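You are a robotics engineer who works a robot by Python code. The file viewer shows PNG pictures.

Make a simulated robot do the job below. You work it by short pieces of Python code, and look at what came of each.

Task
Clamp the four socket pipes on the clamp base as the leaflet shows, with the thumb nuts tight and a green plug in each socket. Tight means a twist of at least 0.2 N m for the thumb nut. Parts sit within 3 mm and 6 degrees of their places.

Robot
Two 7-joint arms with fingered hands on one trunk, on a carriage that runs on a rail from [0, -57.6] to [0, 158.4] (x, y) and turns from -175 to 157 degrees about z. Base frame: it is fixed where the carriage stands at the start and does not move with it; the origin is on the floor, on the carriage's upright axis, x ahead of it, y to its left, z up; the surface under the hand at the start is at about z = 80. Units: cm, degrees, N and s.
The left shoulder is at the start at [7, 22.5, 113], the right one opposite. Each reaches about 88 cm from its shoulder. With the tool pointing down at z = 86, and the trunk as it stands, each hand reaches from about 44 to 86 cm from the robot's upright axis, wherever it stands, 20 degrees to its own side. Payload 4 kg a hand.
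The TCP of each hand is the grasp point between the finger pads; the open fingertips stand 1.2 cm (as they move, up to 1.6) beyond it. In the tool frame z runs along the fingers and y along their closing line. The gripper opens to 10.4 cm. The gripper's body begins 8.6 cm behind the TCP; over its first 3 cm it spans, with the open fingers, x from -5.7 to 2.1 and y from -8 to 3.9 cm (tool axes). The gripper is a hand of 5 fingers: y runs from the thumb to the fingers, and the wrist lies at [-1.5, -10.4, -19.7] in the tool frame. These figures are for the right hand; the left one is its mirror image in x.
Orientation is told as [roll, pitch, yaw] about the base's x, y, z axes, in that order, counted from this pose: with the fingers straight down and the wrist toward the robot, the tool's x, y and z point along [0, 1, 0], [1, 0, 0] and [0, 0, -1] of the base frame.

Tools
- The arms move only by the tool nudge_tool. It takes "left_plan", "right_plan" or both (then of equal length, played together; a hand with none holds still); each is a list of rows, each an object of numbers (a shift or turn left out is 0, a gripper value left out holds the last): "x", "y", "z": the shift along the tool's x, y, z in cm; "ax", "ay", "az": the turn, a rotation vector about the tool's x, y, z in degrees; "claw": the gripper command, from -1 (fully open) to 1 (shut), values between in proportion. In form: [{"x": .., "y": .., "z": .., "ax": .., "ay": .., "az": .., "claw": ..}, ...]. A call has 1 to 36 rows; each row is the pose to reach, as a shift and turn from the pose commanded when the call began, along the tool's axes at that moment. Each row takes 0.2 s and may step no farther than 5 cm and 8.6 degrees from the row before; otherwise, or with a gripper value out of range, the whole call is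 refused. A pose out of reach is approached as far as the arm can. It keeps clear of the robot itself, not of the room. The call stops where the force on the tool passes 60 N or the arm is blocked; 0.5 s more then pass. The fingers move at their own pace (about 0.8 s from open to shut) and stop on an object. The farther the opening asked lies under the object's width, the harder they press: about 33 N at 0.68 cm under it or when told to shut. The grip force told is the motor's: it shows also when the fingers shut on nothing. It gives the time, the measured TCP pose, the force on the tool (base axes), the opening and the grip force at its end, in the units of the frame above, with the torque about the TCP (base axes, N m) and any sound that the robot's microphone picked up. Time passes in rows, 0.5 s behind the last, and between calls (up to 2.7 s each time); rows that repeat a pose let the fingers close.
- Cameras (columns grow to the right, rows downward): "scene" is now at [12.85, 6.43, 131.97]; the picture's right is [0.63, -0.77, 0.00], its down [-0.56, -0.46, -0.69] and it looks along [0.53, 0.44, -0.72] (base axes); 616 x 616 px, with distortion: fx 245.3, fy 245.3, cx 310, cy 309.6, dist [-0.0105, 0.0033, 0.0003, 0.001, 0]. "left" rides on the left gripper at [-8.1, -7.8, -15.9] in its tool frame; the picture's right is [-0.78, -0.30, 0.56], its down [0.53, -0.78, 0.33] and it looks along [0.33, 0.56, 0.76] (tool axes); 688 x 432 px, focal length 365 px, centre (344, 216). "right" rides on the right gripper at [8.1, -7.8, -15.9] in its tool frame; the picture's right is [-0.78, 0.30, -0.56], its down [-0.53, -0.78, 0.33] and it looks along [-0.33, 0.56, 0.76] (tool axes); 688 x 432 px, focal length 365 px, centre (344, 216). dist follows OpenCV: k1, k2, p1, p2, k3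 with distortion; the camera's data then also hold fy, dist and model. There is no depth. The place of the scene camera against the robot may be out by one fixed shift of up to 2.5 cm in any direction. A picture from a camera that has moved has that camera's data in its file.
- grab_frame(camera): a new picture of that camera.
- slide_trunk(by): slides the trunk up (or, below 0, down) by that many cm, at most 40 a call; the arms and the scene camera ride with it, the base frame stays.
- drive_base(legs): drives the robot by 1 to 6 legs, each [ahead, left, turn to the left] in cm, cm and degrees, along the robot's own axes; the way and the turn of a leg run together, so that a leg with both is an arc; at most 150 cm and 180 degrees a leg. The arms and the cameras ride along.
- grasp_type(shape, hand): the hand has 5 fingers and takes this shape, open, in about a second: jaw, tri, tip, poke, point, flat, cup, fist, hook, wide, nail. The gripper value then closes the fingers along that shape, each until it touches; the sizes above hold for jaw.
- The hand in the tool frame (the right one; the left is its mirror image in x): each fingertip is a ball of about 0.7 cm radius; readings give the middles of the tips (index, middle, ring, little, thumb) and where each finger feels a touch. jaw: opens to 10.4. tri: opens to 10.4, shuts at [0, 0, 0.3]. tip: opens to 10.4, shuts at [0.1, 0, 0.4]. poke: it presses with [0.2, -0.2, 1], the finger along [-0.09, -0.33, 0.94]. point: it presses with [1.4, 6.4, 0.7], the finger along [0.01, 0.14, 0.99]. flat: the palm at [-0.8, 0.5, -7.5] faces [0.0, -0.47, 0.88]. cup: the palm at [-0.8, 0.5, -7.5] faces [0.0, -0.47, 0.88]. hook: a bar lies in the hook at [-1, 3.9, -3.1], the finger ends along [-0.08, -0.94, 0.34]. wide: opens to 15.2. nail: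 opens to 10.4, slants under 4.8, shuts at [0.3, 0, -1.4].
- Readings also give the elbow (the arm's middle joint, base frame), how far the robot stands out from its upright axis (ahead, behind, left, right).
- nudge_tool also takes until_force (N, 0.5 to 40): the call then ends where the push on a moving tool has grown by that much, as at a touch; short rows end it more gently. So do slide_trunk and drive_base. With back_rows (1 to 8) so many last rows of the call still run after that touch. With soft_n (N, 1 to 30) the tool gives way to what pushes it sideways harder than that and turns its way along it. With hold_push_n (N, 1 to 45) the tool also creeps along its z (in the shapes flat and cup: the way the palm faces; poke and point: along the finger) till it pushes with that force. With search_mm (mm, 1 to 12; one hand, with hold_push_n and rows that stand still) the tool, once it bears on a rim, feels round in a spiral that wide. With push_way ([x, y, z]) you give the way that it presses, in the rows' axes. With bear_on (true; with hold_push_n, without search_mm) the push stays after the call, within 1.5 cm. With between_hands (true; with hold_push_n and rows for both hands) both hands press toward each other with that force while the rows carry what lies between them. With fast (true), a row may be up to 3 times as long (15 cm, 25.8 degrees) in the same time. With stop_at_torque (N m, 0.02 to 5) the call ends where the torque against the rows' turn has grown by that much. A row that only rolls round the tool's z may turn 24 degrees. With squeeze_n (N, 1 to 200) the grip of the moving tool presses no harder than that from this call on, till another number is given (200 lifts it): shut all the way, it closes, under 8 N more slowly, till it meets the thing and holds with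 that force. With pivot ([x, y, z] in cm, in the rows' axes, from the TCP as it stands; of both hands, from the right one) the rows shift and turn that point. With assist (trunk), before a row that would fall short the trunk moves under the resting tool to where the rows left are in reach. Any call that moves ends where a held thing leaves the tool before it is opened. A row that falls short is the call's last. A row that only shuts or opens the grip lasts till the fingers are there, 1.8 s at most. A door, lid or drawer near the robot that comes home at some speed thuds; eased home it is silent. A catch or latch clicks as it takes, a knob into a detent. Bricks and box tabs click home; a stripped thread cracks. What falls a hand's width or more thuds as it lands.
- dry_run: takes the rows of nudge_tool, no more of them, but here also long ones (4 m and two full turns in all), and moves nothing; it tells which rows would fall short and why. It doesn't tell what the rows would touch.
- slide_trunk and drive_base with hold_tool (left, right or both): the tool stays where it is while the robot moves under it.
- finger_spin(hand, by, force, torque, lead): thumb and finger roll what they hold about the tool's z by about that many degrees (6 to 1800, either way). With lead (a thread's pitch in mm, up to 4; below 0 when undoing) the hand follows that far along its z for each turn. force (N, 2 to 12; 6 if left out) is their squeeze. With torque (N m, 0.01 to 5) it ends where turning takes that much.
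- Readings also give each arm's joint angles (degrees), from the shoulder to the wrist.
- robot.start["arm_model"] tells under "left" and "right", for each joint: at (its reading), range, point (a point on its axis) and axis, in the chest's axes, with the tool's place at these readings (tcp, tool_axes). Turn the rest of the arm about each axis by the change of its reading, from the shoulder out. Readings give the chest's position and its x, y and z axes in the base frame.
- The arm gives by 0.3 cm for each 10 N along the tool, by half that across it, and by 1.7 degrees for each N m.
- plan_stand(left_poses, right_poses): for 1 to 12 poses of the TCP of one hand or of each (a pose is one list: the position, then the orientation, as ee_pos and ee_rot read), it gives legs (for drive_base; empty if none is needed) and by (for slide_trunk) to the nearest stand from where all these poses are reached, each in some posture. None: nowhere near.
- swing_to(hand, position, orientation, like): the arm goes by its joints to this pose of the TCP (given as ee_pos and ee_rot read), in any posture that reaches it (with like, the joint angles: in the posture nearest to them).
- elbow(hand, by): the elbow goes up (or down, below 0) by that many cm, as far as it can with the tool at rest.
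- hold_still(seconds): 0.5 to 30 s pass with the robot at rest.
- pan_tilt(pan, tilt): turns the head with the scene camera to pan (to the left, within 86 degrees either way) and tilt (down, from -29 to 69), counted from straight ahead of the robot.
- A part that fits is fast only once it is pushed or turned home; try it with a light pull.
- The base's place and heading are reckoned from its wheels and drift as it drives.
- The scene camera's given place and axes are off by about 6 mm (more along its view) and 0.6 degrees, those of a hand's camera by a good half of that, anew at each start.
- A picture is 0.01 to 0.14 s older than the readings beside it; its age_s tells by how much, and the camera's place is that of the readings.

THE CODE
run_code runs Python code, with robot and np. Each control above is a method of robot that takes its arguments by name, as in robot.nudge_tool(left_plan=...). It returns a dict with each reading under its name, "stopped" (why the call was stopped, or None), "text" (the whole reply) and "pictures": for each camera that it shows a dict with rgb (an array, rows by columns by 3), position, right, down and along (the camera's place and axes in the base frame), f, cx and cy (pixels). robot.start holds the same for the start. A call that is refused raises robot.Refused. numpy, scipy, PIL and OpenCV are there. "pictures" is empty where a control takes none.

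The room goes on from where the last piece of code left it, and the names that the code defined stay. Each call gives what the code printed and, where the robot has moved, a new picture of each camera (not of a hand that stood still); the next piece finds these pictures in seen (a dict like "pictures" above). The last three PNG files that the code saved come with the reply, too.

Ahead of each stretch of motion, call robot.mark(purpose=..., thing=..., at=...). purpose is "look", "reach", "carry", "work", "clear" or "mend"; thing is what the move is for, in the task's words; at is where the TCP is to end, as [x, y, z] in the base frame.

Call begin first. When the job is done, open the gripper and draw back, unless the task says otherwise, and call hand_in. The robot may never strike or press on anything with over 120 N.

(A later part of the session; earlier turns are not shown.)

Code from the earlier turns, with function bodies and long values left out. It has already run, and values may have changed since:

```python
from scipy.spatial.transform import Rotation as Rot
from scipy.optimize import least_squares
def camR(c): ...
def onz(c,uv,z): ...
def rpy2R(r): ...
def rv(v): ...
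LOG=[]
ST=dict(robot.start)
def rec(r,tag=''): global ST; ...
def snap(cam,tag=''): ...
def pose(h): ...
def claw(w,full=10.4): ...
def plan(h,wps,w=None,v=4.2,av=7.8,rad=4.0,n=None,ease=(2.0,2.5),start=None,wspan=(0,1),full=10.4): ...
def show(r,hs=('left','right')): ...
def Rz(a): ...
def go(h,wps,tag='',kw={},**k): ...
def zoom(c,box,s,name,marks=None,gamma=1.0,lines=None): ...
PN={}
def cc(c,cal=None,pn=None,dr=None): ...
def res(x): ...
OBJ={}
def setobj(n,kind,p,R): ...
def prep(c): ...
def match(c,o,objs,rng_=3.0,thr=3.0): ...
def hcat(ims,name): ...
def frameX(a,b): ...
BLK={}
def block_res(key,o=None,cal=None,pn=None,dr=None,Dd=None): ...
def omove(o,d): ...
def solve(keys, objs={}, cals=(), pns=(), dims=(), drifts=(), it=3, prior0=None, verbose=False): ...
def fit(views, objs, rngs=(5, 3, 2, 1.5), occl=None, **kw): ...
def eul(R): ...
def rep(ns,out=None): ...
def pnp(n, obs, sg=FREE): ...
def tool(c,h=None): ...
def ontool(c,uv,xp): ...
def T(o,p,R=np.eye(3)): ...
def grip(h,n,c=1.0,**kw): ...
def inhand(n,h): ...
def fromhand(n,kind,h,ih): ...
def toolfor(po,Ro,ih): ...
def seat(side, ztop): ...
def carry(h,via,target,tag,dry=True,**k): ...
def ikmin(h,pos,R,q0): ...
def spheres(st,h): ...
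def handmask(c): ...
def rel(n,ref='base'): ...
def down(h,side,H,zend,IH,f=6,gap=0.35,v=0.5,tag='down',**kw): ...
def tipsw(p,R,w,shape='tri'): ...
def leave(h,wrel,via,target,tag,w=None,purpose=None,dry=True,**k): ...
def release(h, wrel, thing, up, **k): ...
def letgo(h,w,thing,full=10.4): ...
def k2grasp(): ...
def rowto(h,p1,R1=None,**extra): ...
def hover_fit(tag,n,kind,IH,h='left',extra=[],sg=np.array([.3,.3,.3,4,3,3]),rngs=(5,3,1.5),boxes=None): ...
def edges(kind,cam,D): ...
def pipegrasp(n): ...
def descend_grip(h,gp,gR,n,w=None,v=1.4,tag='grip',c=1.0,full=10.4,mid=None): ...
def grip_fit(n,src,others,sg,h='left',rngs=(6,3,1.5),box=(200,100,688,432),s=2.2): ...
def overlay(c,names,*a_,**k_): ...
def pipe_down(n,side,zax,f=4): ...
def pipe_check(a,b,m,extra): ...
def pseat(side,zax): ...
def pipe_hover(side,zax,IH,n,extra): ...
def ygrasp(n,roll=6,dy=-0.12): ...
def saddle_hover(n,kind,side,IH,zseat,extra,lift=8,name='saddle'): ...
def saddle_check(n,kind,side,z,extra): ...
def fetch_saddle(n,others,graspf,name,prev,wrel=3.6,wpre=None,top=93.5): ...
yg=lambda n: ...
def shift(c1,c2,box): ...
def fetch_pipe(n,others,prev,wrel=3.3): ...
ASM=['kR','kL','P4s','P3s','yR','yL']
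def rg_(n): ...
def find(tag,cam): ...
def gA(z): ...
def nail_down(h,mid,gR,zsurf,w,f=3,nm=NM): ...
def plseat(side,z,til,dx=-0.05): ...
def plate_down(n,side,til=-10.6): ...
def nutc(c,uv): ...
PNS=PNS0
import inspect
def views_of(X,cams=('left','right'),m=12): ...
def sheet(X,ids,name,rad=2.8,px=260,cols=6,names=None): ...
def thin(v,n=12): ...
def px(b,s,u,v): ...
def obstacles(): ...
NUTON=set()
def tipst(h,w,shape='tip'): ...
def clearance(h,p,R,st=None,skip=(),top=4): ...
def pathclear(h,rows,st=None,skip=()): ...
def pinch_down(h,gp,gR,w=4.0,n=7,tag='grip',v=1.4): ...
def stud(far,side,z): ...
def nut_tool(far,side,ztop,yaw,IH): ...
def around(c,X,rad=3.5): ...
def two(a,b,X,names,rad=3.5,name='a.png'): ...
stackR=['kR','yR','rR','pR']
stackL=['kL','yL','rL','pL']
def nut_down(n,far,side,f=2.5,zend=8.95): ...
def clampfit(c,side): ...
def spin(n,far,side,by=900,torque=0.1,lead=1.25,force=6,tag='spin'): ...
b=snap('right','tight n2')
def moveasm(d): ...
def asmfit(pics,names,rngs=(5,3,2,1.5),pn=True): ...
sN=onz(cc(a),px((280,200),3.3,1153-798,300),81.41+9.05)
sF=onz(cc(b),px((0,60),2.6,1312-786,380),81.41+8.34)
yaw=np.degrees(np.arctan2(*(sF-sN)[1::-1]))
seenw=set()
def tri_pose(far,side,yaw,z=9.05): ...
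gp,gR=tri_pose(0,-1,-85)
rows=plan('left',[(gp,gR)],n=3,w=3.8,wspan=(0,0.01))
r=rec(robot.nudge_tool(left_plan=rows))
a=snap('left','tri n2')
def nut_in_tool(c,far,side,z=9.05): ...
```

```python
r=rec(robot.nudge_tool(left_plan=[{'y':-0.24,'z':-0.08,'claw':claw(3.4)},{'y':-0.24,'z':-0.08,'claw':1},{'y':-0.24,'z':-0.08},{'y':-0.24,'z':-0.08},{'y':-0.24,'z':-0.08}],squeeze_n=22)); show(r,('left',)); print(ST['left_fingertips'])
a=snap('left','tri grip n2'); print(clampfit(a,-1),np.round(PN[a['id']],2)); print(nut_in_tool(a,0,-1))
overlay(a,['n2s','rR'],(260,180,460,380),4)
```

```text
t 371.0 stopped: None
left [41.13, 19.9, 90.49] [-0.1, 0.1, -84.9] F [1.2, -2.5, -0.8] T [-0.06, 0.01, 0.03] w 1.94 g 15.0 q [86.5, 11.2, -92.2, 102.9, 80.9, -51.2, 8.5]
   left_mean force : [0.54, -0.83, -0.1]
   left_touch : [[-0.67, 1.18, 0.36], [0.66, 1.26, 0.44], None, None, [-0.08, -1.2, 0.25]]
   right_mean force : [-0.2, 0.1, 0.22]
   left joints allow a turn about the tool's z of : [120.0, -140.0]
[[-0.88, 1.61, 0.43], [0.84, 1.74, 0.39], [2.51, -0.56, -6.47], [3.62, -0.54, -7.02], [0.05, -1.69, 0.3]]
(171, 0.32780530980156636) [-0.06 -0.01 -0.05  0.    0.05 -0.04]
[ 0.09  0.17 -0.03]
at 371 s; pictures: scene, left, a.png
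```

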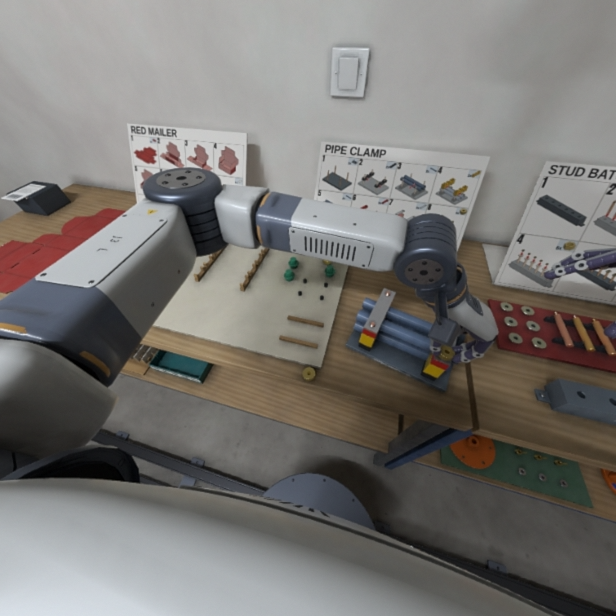

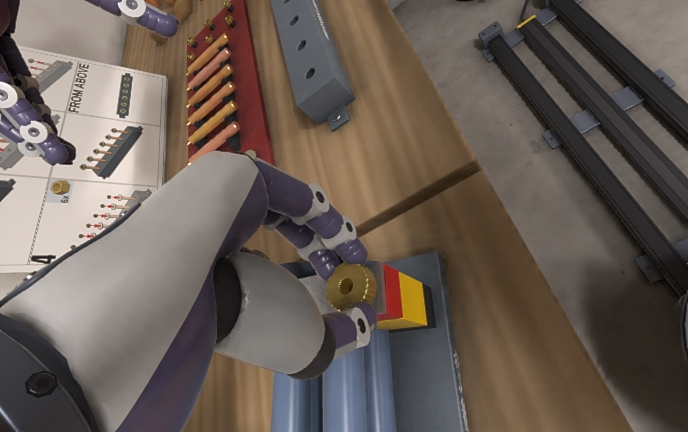

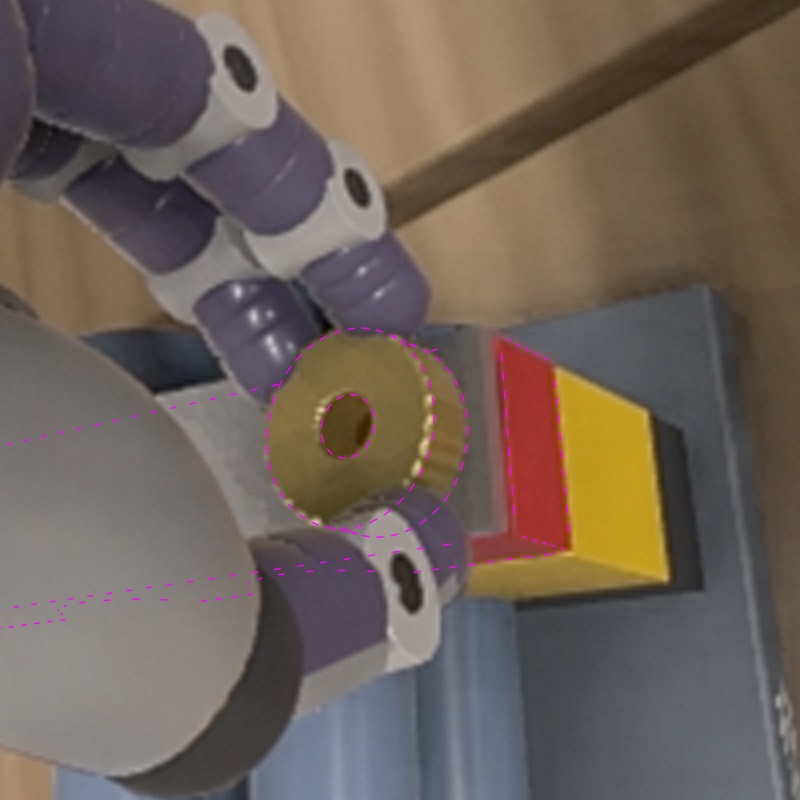

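```python
robot.mark(purpose='work',thing='thumb nut',at=[41.1,19.9,90.5])
rows=[{'az':2.5*k} for k in range(1,17)]
r=rec(robot.nudge_tool(left_plan=rows,stop_at_torque=0.27,pivot=[0.03,0.1,0])); show(r,('left',)); print(ST['left_fingertips'])
a=snap('left','turned n2'); b=snap('right','turned n2'); asmfit([a,b],['base']+stackR+stackL+['n2s']); print(nut_in_tool(a,0,-1))
hcat([overlay(a,['base','n2s','rR'],(260,180,460,380),4,save=False),overlay(b,['base','n2s']+stackR+stackL,(0,60,300,330),2.8,save=False)],'a.png')
```

```text
t 375.5 stopped: None
left [41.03, 20.05, 90.53] [0.0, -0.1, -124.9] F [-2.3, 1.3, -0.2] T [-0.05, 0.01, 0.07] w 1.77 g 22.4 q [82.1, 4.9, -85.0, 85.3, 109.4, -68.2, -49.8]
   left_touch : [[-0.62, 1.09, 0.27], [0.86, 1.26, 0.45], None, None, [-0.01, -1.22, 0.31]]
   left joints allow a turn about the tool's z of : [80.0, -180.0]
[[-0.9, 1.34, 0.33], [0.84, 1.74, 0.39], [2.53, -0.61, -6.51], [3.65, -0.56, -6.98], [-0.08, -1.71, 0.34]]
base [47.53 25.33 81.41] [  0.     0.   -14.08] n 720 med 0.32 [array([-0.03,  0.02, -0.04,  0.06,  0.08,  0.01]), array([ 0.03, -0.02,  0.  , -0.08, -0.05, -0.07])]
[0.36 0.21 0.01]
at 376 s; pictures: scene, left, a.png
```

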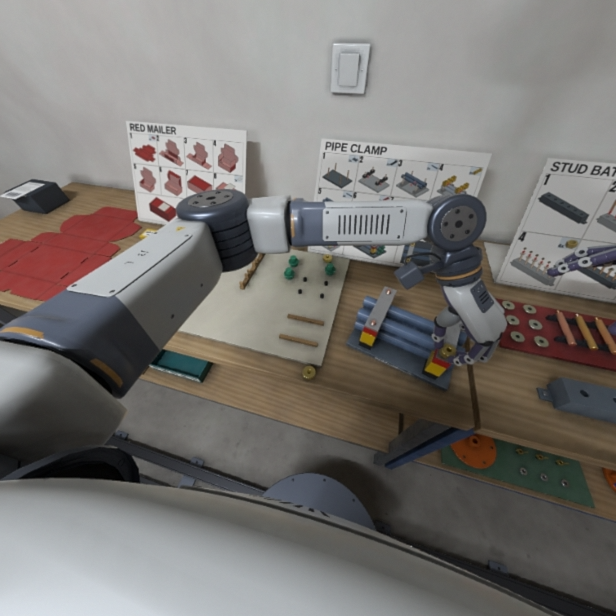

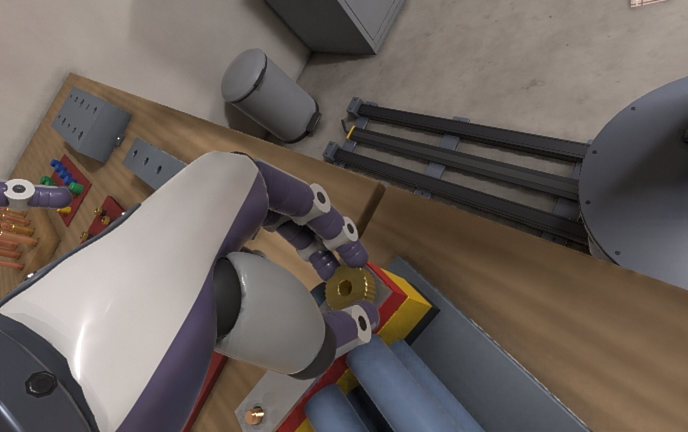

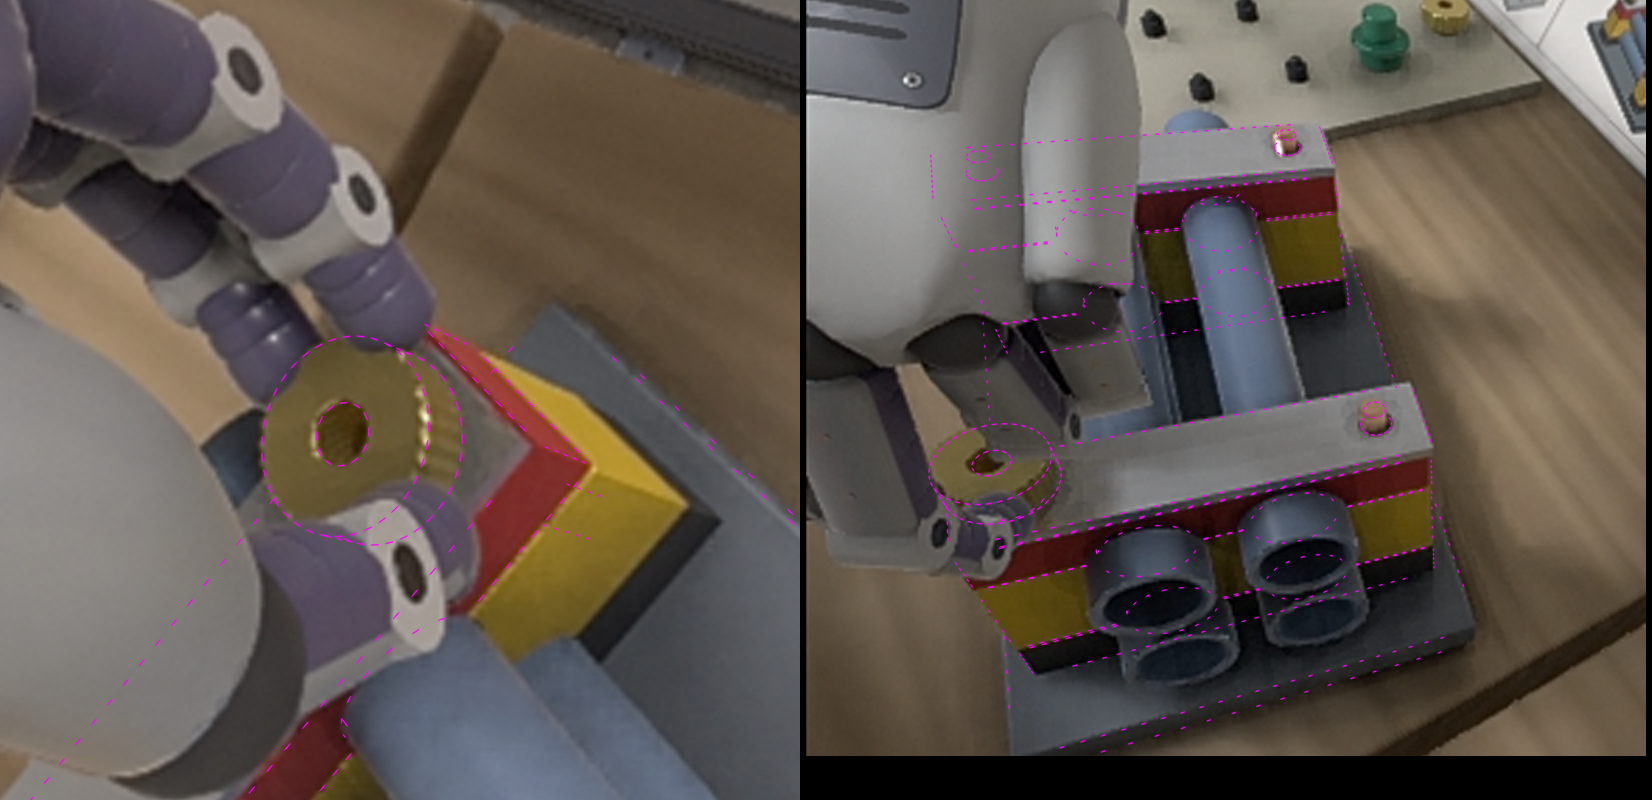

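```python
print(ST['left_ft_torque'])
rows=[{'az':3.0*k,'x':0.15*min(1,k/4),'y':0.05*min(1,k/4)} for k in range(1,17)]
print(robot.dry_run(left_plan=rows)['text'][:200])
r=rec(robot.nudge_tool(left_plan=rows,stop_at_torque=0.22,pivot=[0.1,0.1,0])); show(r,('left',)); print(ST['left_fingertips'])
a=snap('left','turned n2'); b=snap('right','turned n2'); asmfit([a,b],['base']+stackR+stackL+['n2s']); print(nut_in_tool(a,0,-1))
hcat([overlay(a,['base','n2s','rR'],(260,180,460,380),4,save=False),overlay(b,['base','n2s']+stackR+stackL,(0,60,300,330),2.8,save=False)],'a.png')
```

```text
[-0.05, 0.01, 0.07]
every row is in reach
left fingertips at the last pose, as now bent (base frame): [[39.7, 20.5, 90.3], [39.7, 18.7, 90.2], [42.0, 17.4, 97.1], [42.3, 16.2, 97.6], [42.9, 20.1, 90.3]]
t 380.8 stopped: None
left [40.78, 19.43, 90.65] [0.1, -0.1, -173.4] F [-10.1, -3.8, 0.0] T [-0.05, 0.03, 0.01] w 0.77 g 21.8 q [83.6, -11.5, -86.1, 60.8, 118.8, -98.0, -98.6]
   left_touch : [[-0.78, 0.9, 0.39], None, None, None, [0.92, 0.54, 0.24]]
   left joints allow a turn about the tool's z of : [30.0, -220.0]
[[-0.99, 1.22, 0.41], [0.86, 0.93, 0.26], [2.53, -0.61, -6.51], [3.65, -0.56, -6.98], [1.01, 0.65, -0.52]]
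base [47.52 25.36 81.41] [  0.     0.   -14.14] n 790 med 0.31 [array([ 0.02,  0.04,  0.11,  0.12, -0.02,  0.01]), array([-0.02, -0.04, -0.  , -0.05,  0.07,  0.02])]
[-0.21 -0.36  0.27]
at 381 s; pictures: scene, left, a.png
```

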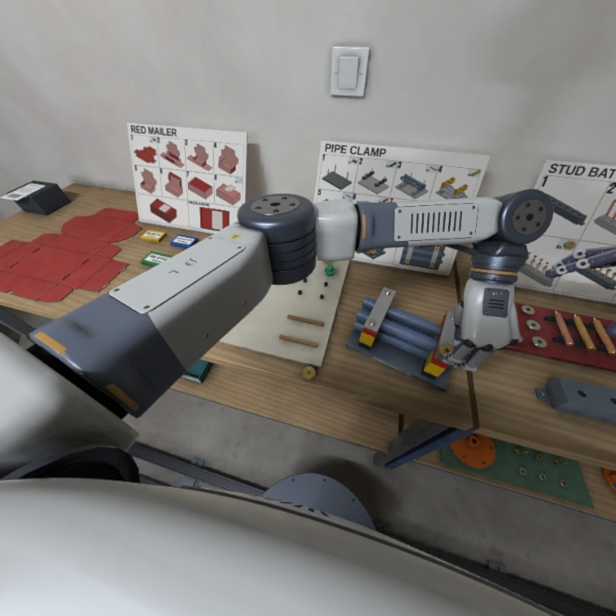

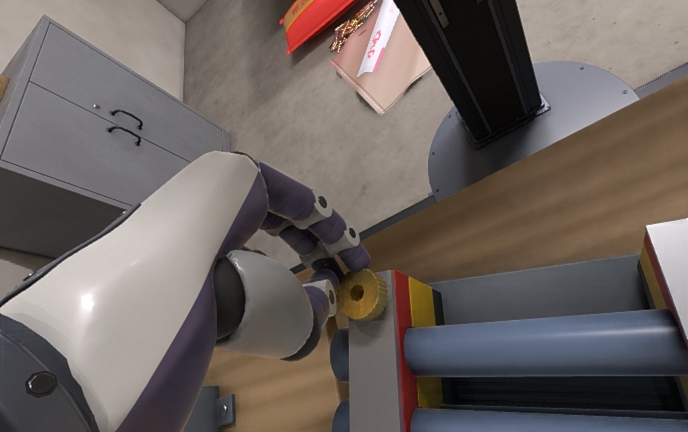

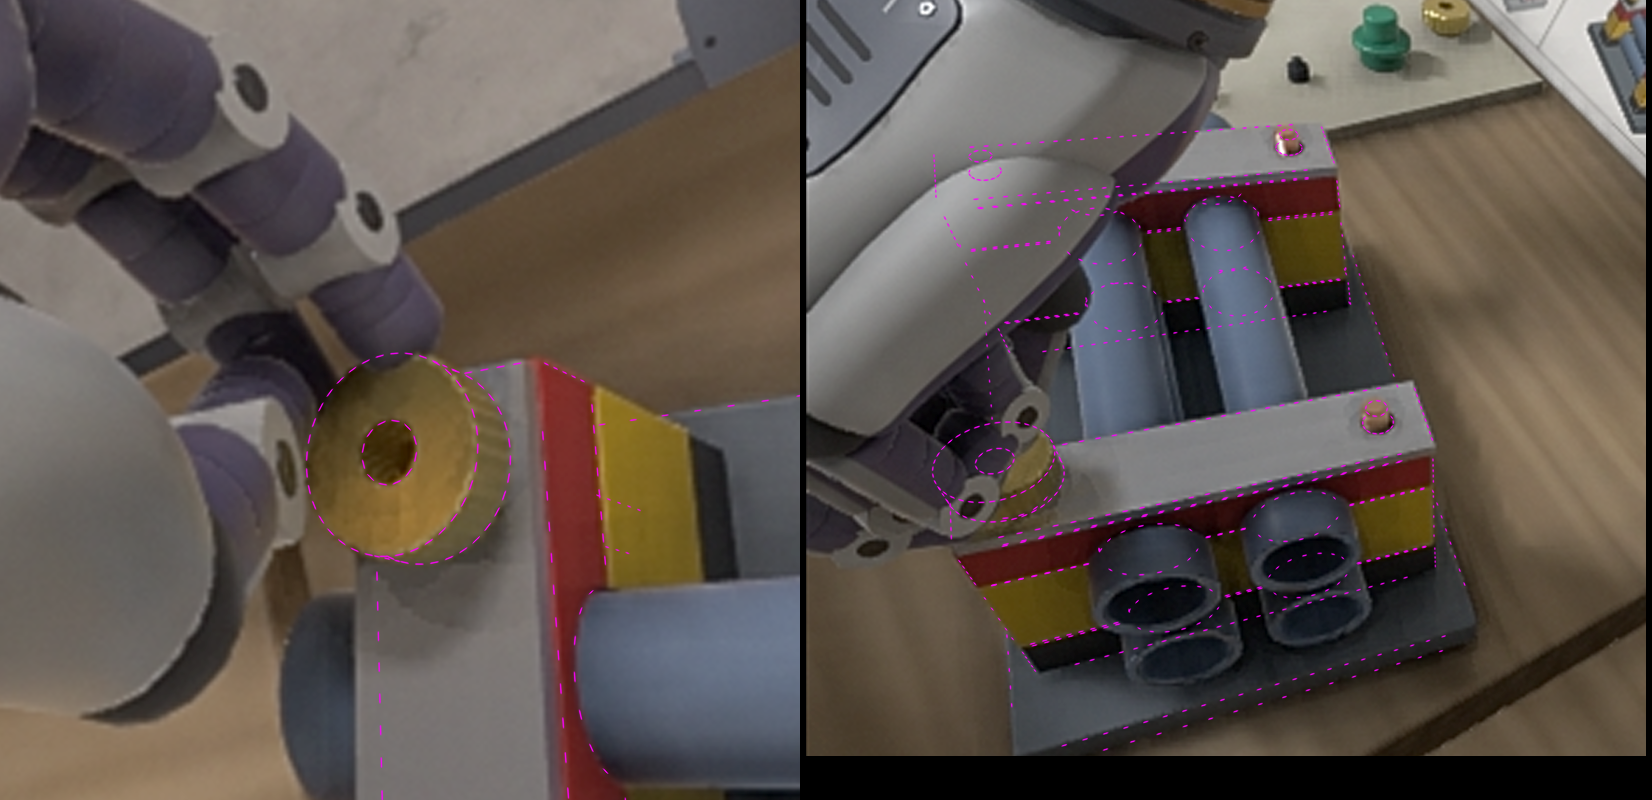

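```python
p,R=pose('left'); gp,gR=tri_pose(0,-1,-85,z=8.9)
robot.mark(purpose='mend',thing='thumb nut',at=[float(x) for x in gp])
rows=[{'z':-0.3,'claw':claw(4.0)},{'z':-0.6,'claw':claw(4.0)},{'z':-0.8,'claw':claw(4.0)}]
for k,yaw in enumerate(np.linspace(-173,-85,9)[1:]):
    pp,RR=tri_pose(0,-1,yaw,z=[10.0,10.0,10.0,10.0,9.9,9.7,9.3,8.9][k]); rows.append(rowto('left',pp,RR))
def step_ok(rows):
    prev=(np.zeros(3),np.eye(3)); out=[]
    for r in rows:
        cur=(np.array([r.get(a,0) for a in'xyz']),rv([r.get(a,0) for a in('ax','ay','az')])); out.append((round(float(np.linalg.norm(cur[0]-prev[0])),2),round(float(np.degrees(Rot.from_matrix(prev[1].T@cur[1]).magnitude())),1))); prev=cur
    return out
rows=rows[:3]
for k,yaw in enumerate(np.linspace(-173,-85,12)[1:]):
    pp,RR=tri_pose(0,-1,yaw,z=[10.1,10.1,10.1,10.1,10.1,10.1,10.0,9.9,9.7,9.3,8.9][k]); rows.append(rowto('left',pp,RR))
print(step_ok(rows))
r=rec(robot.nudge_tool(left_plan=rows)); show(r,('left',)); print(ST['left_fingertips'])
a=snap('left','regrip n2'); b=snap('right','regrip n2'); asmfit([a,b],['base']+stackR+stackL); print(nut_in_tool(a,0,-1))
for c in[find('tri n2','left'),a]:
    clampfit(c,-1); setobj('tmp','nut',stud(0,-1,9.05),OBJ['base']['R']); fit([(c,['tmp'])],{'tmp':np.array([0.001,0.001,0.4,0.001,0.001,0.001])},rngs=(3,2,1.5)); print(rel('tmp')[0])
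hcat([zoom(find(t,'left'),(320,255,385,320),8,None,gamma=0.8) for t in('tri n2','tri grip n2','regrip n2')],'a.png')
```

```text
[(0.3, 0.0), (0.3, 0.0), (0.2, 0.0), (0.53, 8.4), (0.01, 8.0), (0.01, 8.0), (0.01, 8.0), (0.01, 8.0), (0.01, 8.0), (0.1, 8.0), (0.1, 8.0), (0.2, 8.0), (0.4, 8.0), (0.4, 8.0)]
t 384.2 stopped: None
left [41.71, 20.09, 90.15] [0.0, 0.3, -84.9] F [1.2, 0.6, -0.2] T [0.0, -0.02, 0.02] w 4.17 g 0.0 q [93.4, 10.8, -99.3, 102.0, 86.6, -44.2, 8.1]
   left joints allow a turn about the tool's z of : [120.0, -140.0]
[[-0.91, 2.74, 0.37], [0.85, 2.7, 0.26], [2.41, -0.78, -5.49], [3.57, -0.78, -6.19], [0.02, -2.82, 0.3]]
base [47.6  25.26 81.41] [  0.    0.  -14.1] n 617 med 0.32 [array([ 0.04,  0.06, -0.03,  0.09, -0.07,  0.06]), array([-0.04, -0.06,  0.  , -0.06,  0.06,  0.07])]
[-0.6   0.49 -0.35]
[-4.81 -7.    9.05]
[-4.81 -7.    9.08]
at 384 s; pictures: scene, left, a.png
```

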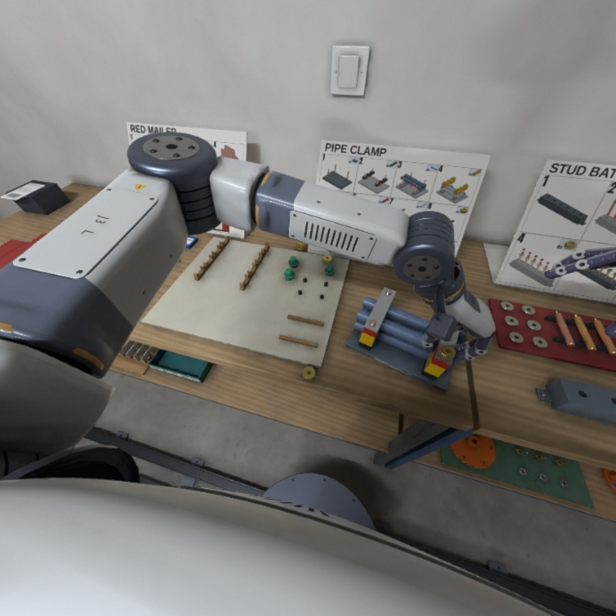

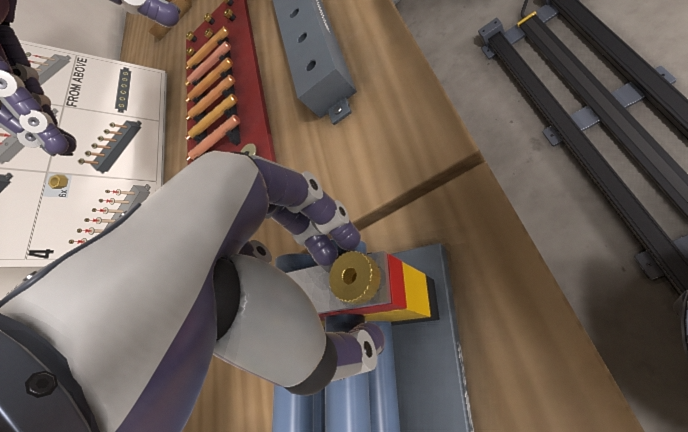

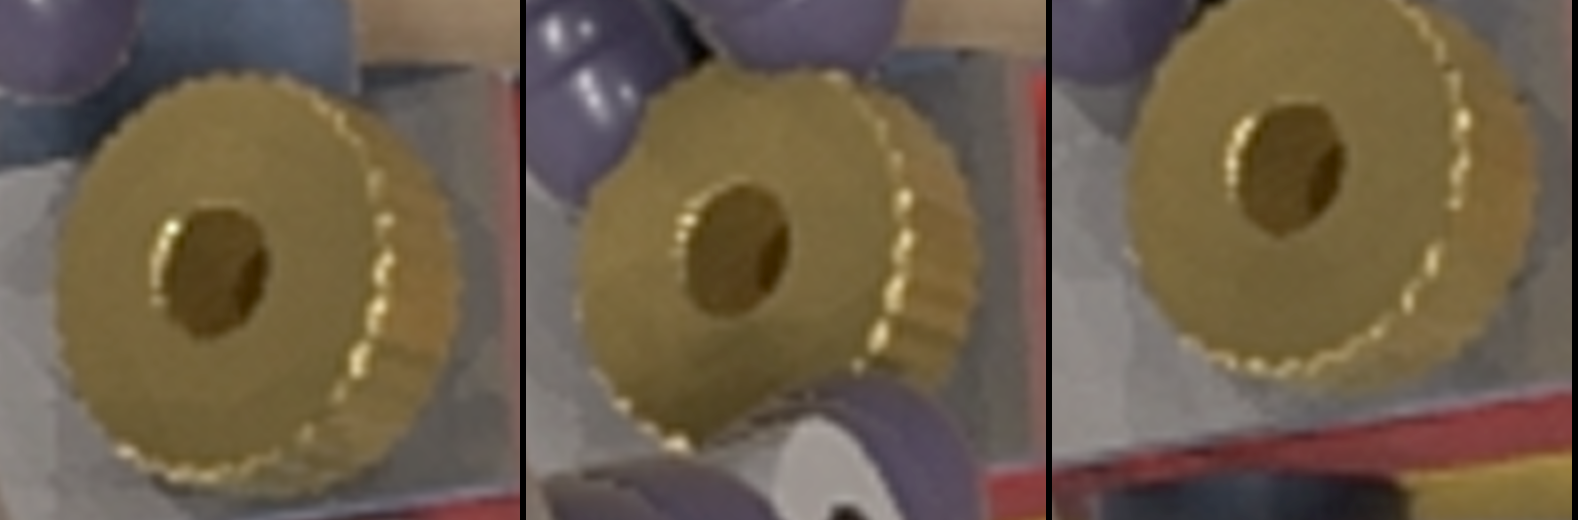

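```python
def centre_grip(c,far,side,want=(0.03,0.1,-0.18),n=22,w=3.4):
    d=nut_in_tool(c,far,side)-want; row=dict(zip('xyz',[float(v) for v in d]))
    r=rec(robot.nudge_tool(left_plan=[{**row,'claw':claw(w)},dict(row),{**row,'claw':1},dict(row),dict(row),dict(row),dict(row)],squeeze_n=n)); show(r,('left',)); print(ST['left_fingertips'])
    a=snap('left','tri grip'); print(clampfit(a,side),np.round(PN[a['id']],2),'nut in tool',nut_in_tool(a,far,side)); return a
a=centre_grip(a,0,-1)
zoom(a,(280,200,440,360),5,'a.png',gamma=0.8)
```

```text
t 387.2 stopped: None
left [41.11, 19.63, 90.35] [0.1, 0.3, -85.0] F [-0.5, -1.7, 0.2] T [-0.04, 0.0, 0.06] w 1.66 g 22.7 q [93.6, 10.0, -99.2, 102.4, 85.9, -44.4, 9.5]
   left_mean force : [-0.08, -1.61, 0.0]
   left_touch : [[-0.69, 1.03, 0.42], [0.7, 1.15, 0.42], None, None, [0.04, -1.41, 0.17]]
   right_mean force : [-0.1, -0.01, -0.06]
   left joints allow a turn about the tool's z of : [120.0, -140.0]
[[-0.76, 1.35, 0.39], [0.91, 1.43, 0.43], [2.46, -0.6, -6.48], [3.66, -0.76, -6.97], [-0.07, -1.9, 0.22]]
(169, 0.37174952169582115) [ 0.08 -0.03  0.03 -0.07 -0.13  0.03] nut in tool [ 0.   -0.06 -0.05]
at 387 s; pictures: scene, left, a.png
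```

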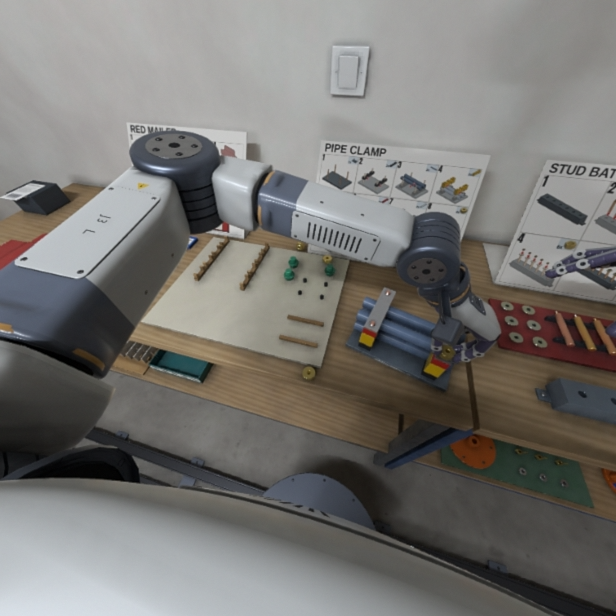

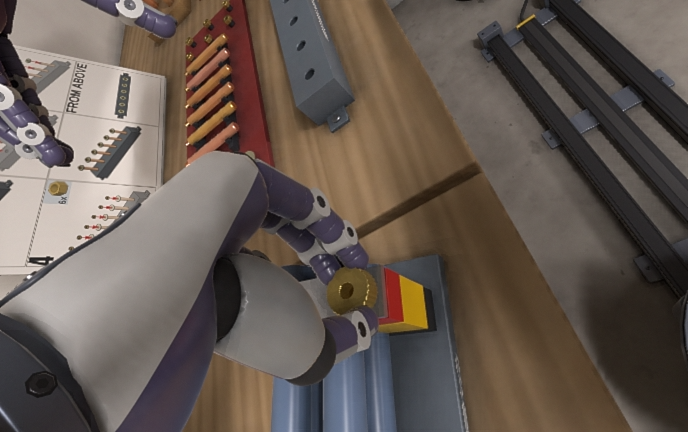

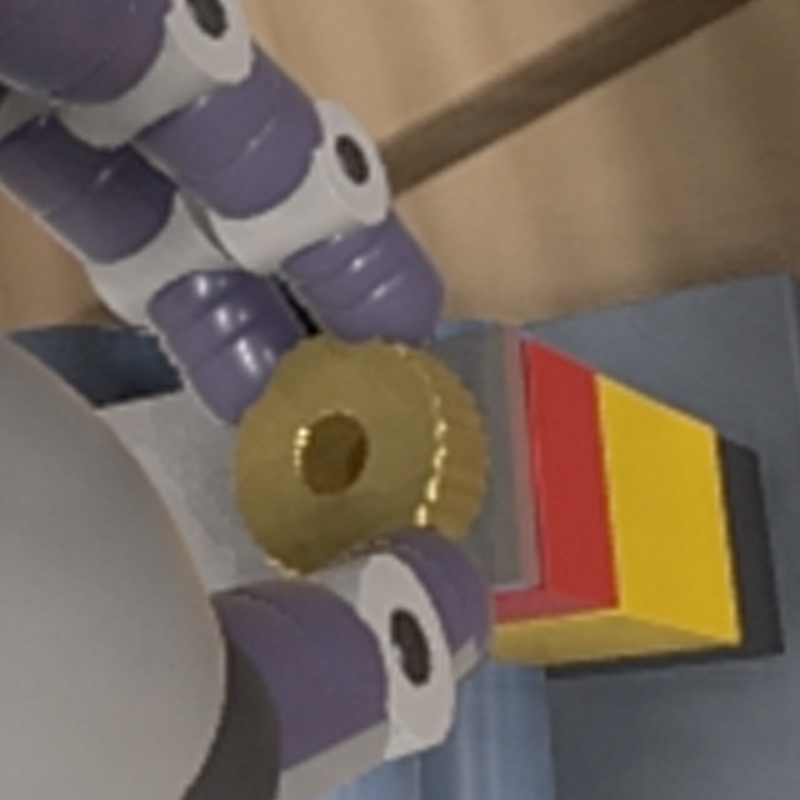

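```python
robot.mark(purpose='work',thing='thumb nut',at=[41.1,19.7,90.3])
rows=[{'az':2.0*k,'z':0.1*min(1,k/2)} for k in range(1,11)]
r=rec(robot.nudge_tool(left_plan=rows,stop_at_torque=0.1)); show(r,('left',)); print(ST['left_fingertips'])
a1=snap('left','turned n2'); print(clampfit(a1,-1),np.round(PN[a1['id']],2),'nut in tool',nut_in_tool(a1,0,-1))
hcat([zoom(c,(310,245,400,335),8,None,gamma=0.8) for c in(a,a1)],'a.png')
```

```text
t 389.0 stopped: stopped in row 5 (left hand): the torque grew by the amount asked; the commanded pose is now the measured one
left [41.14, 19.69, 90.51] [0.2, -0.1, -93.1] F [0.1, -0.6, 0.1] T [0.0, 0.01, 0.12] w 1.63 g 21.2 q [91.6, 10.0, -97.5, 99.5, 93.5, -45.5, -5.5]
   left_touch : [[-0.71, 0.97, 0.45], [0.62, 1.1, 0.41], None, None, [-0.24, -1.44, 0.19]]
   left joints allow a turn about the tool's z of : [110.0, -140.0]
   stopped in row 5 (left hand) : the torque grew by the amount asked; the commanded pose is now the measured one
[[-0.98, 1.3, 0.38], [0.97, 1.38, 0.4], [2.6, -0.45, -6.49], [3.69, -0.47, -7.12], [-0.18, -1.88, 0.23]]
(171, 0.30759179372685574) [-0.01 -0.1   0.01 -0.16 -0.04 -0.07] nut in tool [ 0.08 -0.1   0.09]
at 389 s; pictures: scene, left, a.png
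```

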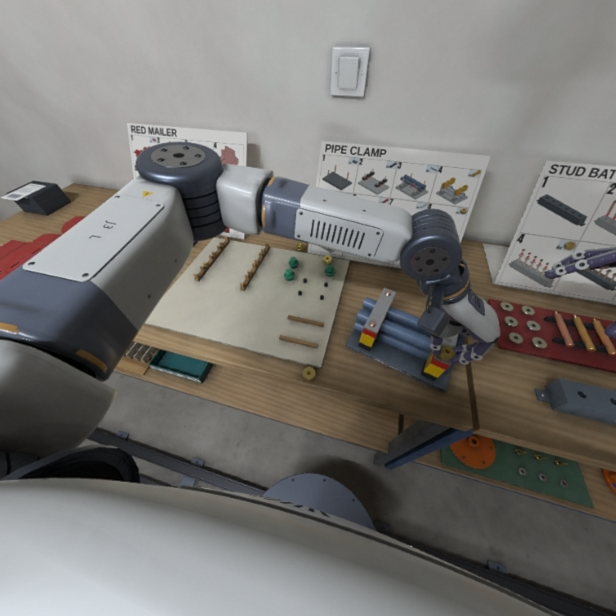

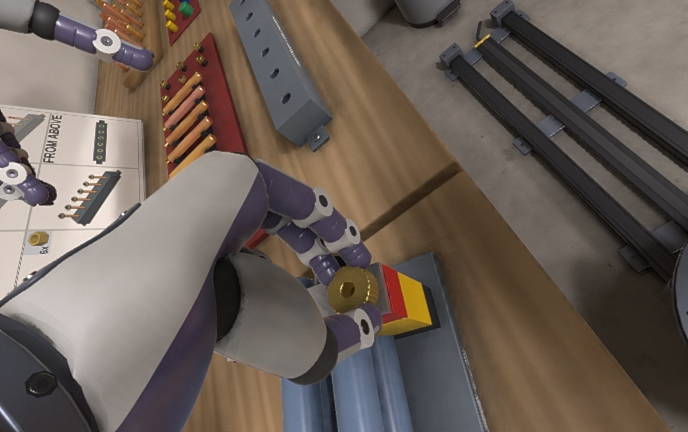

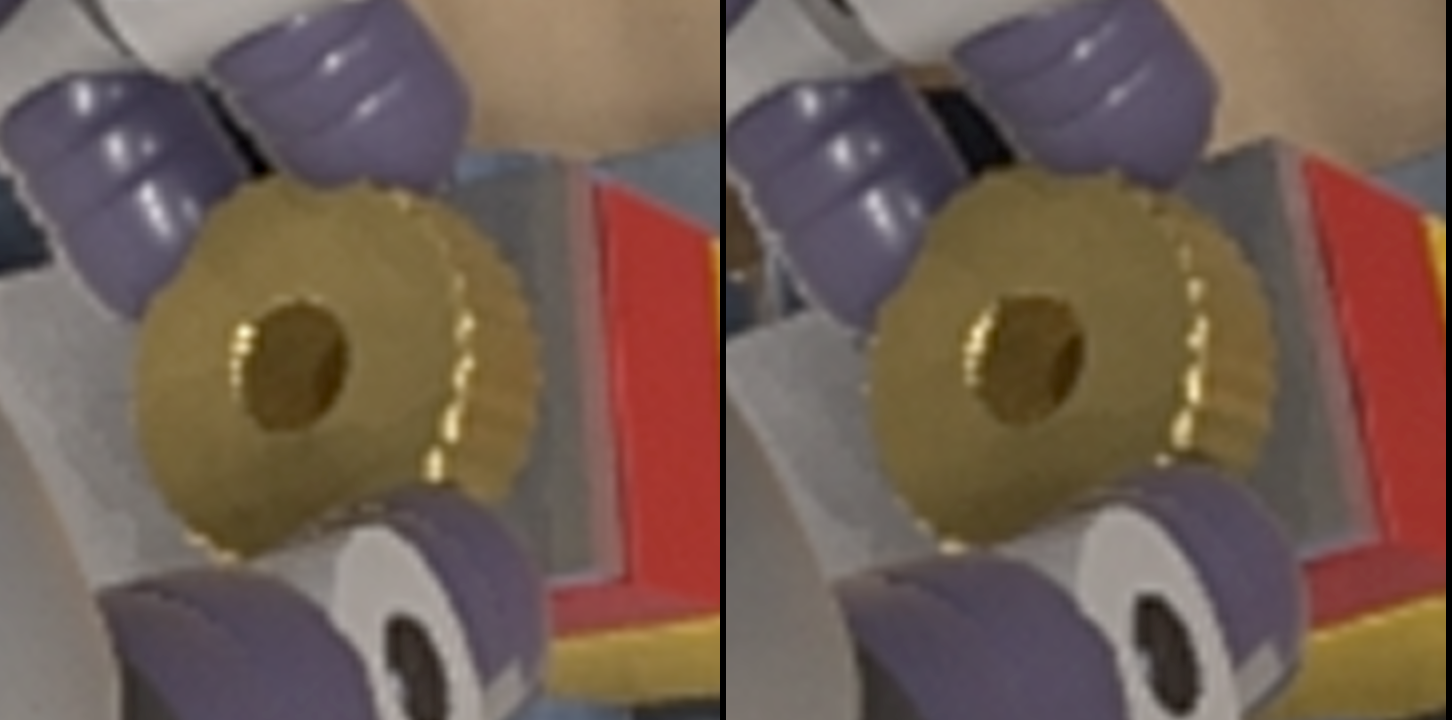

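```python
rows=[{'az':2.0*k,'z':0.15*min(1,k/2)} for k in range(1,11)]
r=rec(robot.nudge_tool(left_plan=rows,stop_at_torque=0.15)); show(r,('left',)); print(ST['left_fingertips'])
a2=snap('left','turned n2'); print(clampfit(a2,-1),np.round(PN[a2['id']],2),'nut in tool',nut_in_tool(a2,0,-1))
hcat([zoom(c,(310,245,400,335),8,None,gamma=0.8) for c in(a1,a2)],'a.png')
```

```text
t 391.6 stopped: stopped in row 8 (left hand): the torque grew by the amount asked; the commanded pose is now the measured one
left [40.86, 19.65, 90.52] [0.2, -0.2, -106.7] F [-3.2, -0.7, 0.1] T [-0.03, -0.03, 0.25] w 1.62 g 22.0 q [87.6, 8.8, -93.1, 94.2, 103.3, -52.5, -27.3]
   left_touch : [[-0.65, 0.63, 0.31], [0.8, 1.03, 0.37], None, None, [-0.08, -1.44, 0.29]]
   left joints allow a turn about the tool's z of : [100.0, -160.0]
   stopped in row 8 (left hand) : the torque grew by the amount asked; the commanded pose is now the measured one
[[-0.95, 1.05, 0.26], [0.97, 1.38, 0.4], [2.6, -0.45, -6.49], [3.69, -0.47, -7.12], [-0.18, -1.88, 0.23]]
(206, 0.286667173214497) [-0.05  0.01 -0.02  0.    0.03  0.02] nut in tool [ 0.41 -0.1   0.04]
at 392 s; pictures: scene, left, a.png
```

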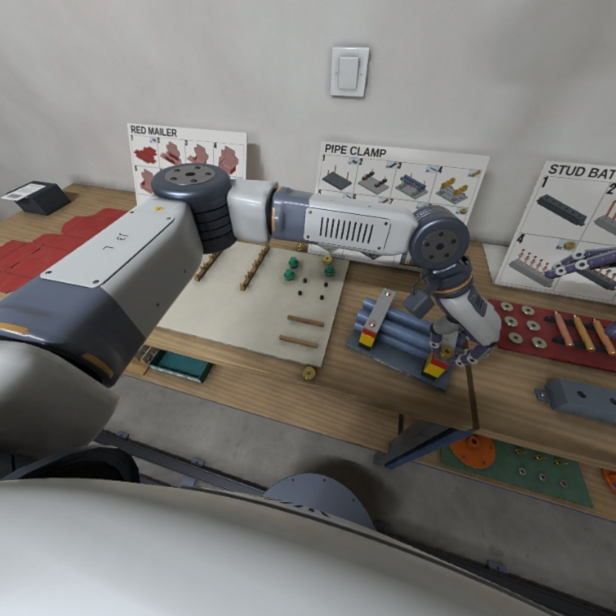

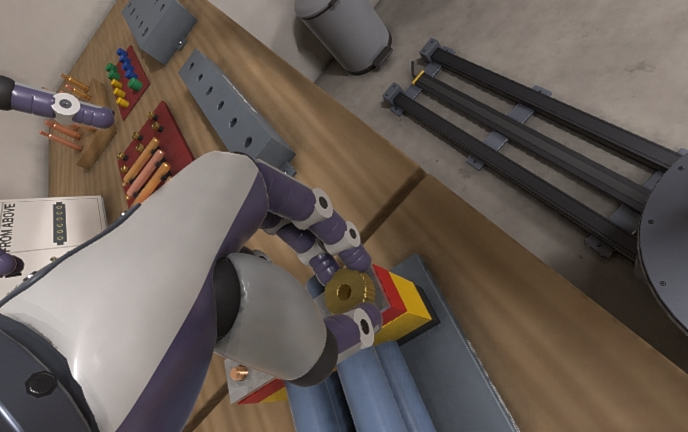

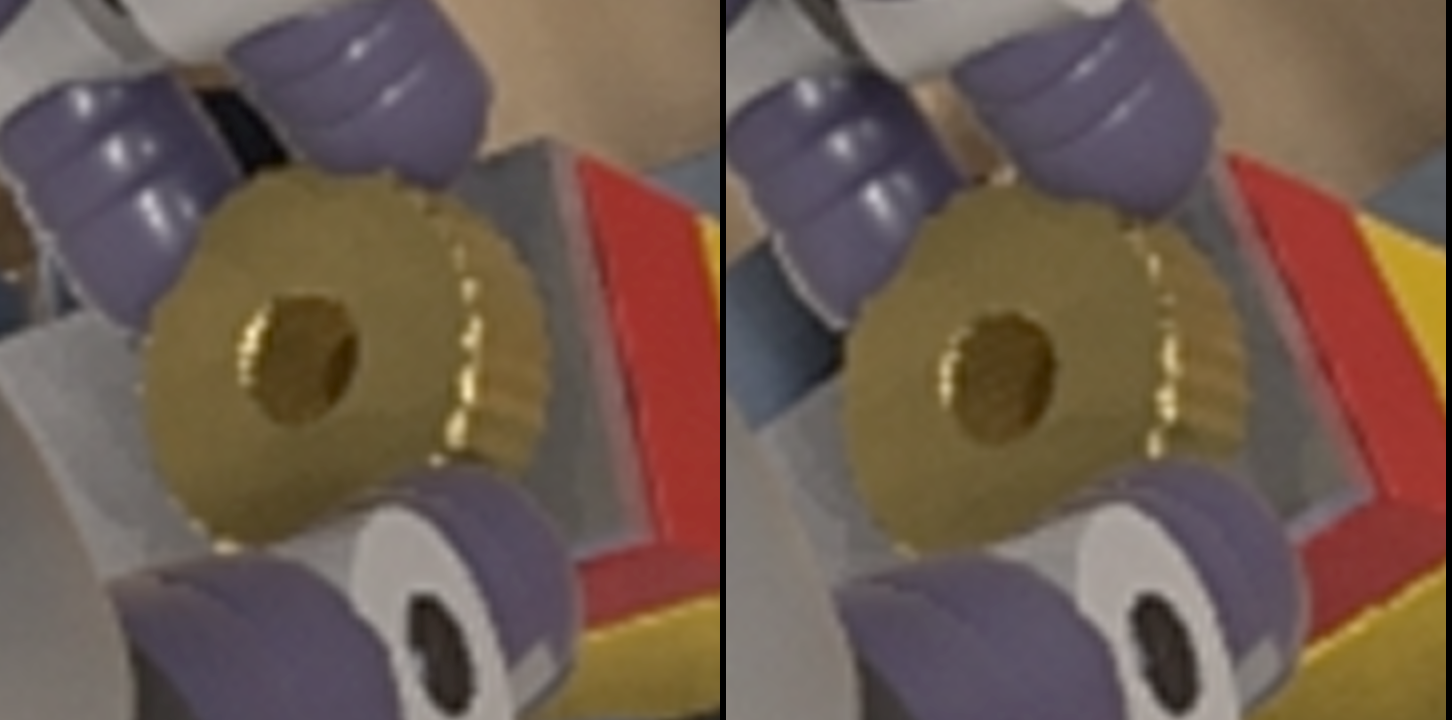

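```python
rows=[{'az':1.5*k,'z':0.15*min(1,k/2),'x':0.1*min(1,k/3)} for k in range(1,9)]
r=rec(robot.nudge_tool(left_plan=rows,stop_at_torque=0.08)); show(r,('left',)); print(ST['left_fingertips'])
a3=snap('left','turned n2'); print(clampfit(a3,-1),np.round(PN[a3['id']],2),'nut in tool',nut_in_tool(a3,0,-1),ST['left_ft_torque'])
print([snap('left')['st']['left_ft_torque'] for _ in range(3)])
hcat([zoom(c,(310,245,400,335),8,None,gamma=0.8) for c in(a2,a3)],'a.png')
```

```text
t 393.6 stopped: stopped in row 5 (left hand): the torque grew by the amount asked; the commanded pose is now the measured one
left [40.71, 19.88, 90.34] [-0.1, -0.3, -112.3] F [-4.2, 2.8, 2.2] T [0.01, -0.03, 0.26] w 1.67 g 22.4 q [86.0, 7.9, -91.3, 91.7, 106.4, -56.2, -34.9]
   left_touch : [[-0.59, 0.62, 0.27], [0.79, 1.19, 0.35], None, None, [0.23, -1.46, 0.2]]
   left joints allow a turn about the tool's z of : [90.0, -160.0]
   stopped in row 5 (left hand) : the torque grew by the amount asked; the commanded pose is now the measured one
[[-0.94, 1.04, 0.36], [0.97, 1.38, 0.4], [2.6, -0.45, -6.49], [3.69, -0.47, -7.12], [-0.01, -1.86, 0.21]]
(224, 0.3606199437162668) [ 0.02 -0.03 -0.04 -0.02 -0.04  0.01] nut in tool [ 0.52  0.01 -0.16] [0.01, -0.03, 0.26]
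[[0.01, -0.03, 0.26], [0.01, -0.03, 0.26], [0.01, -0.03, 0.26]]
at 394 s; pictures: scene, left, a.png
```

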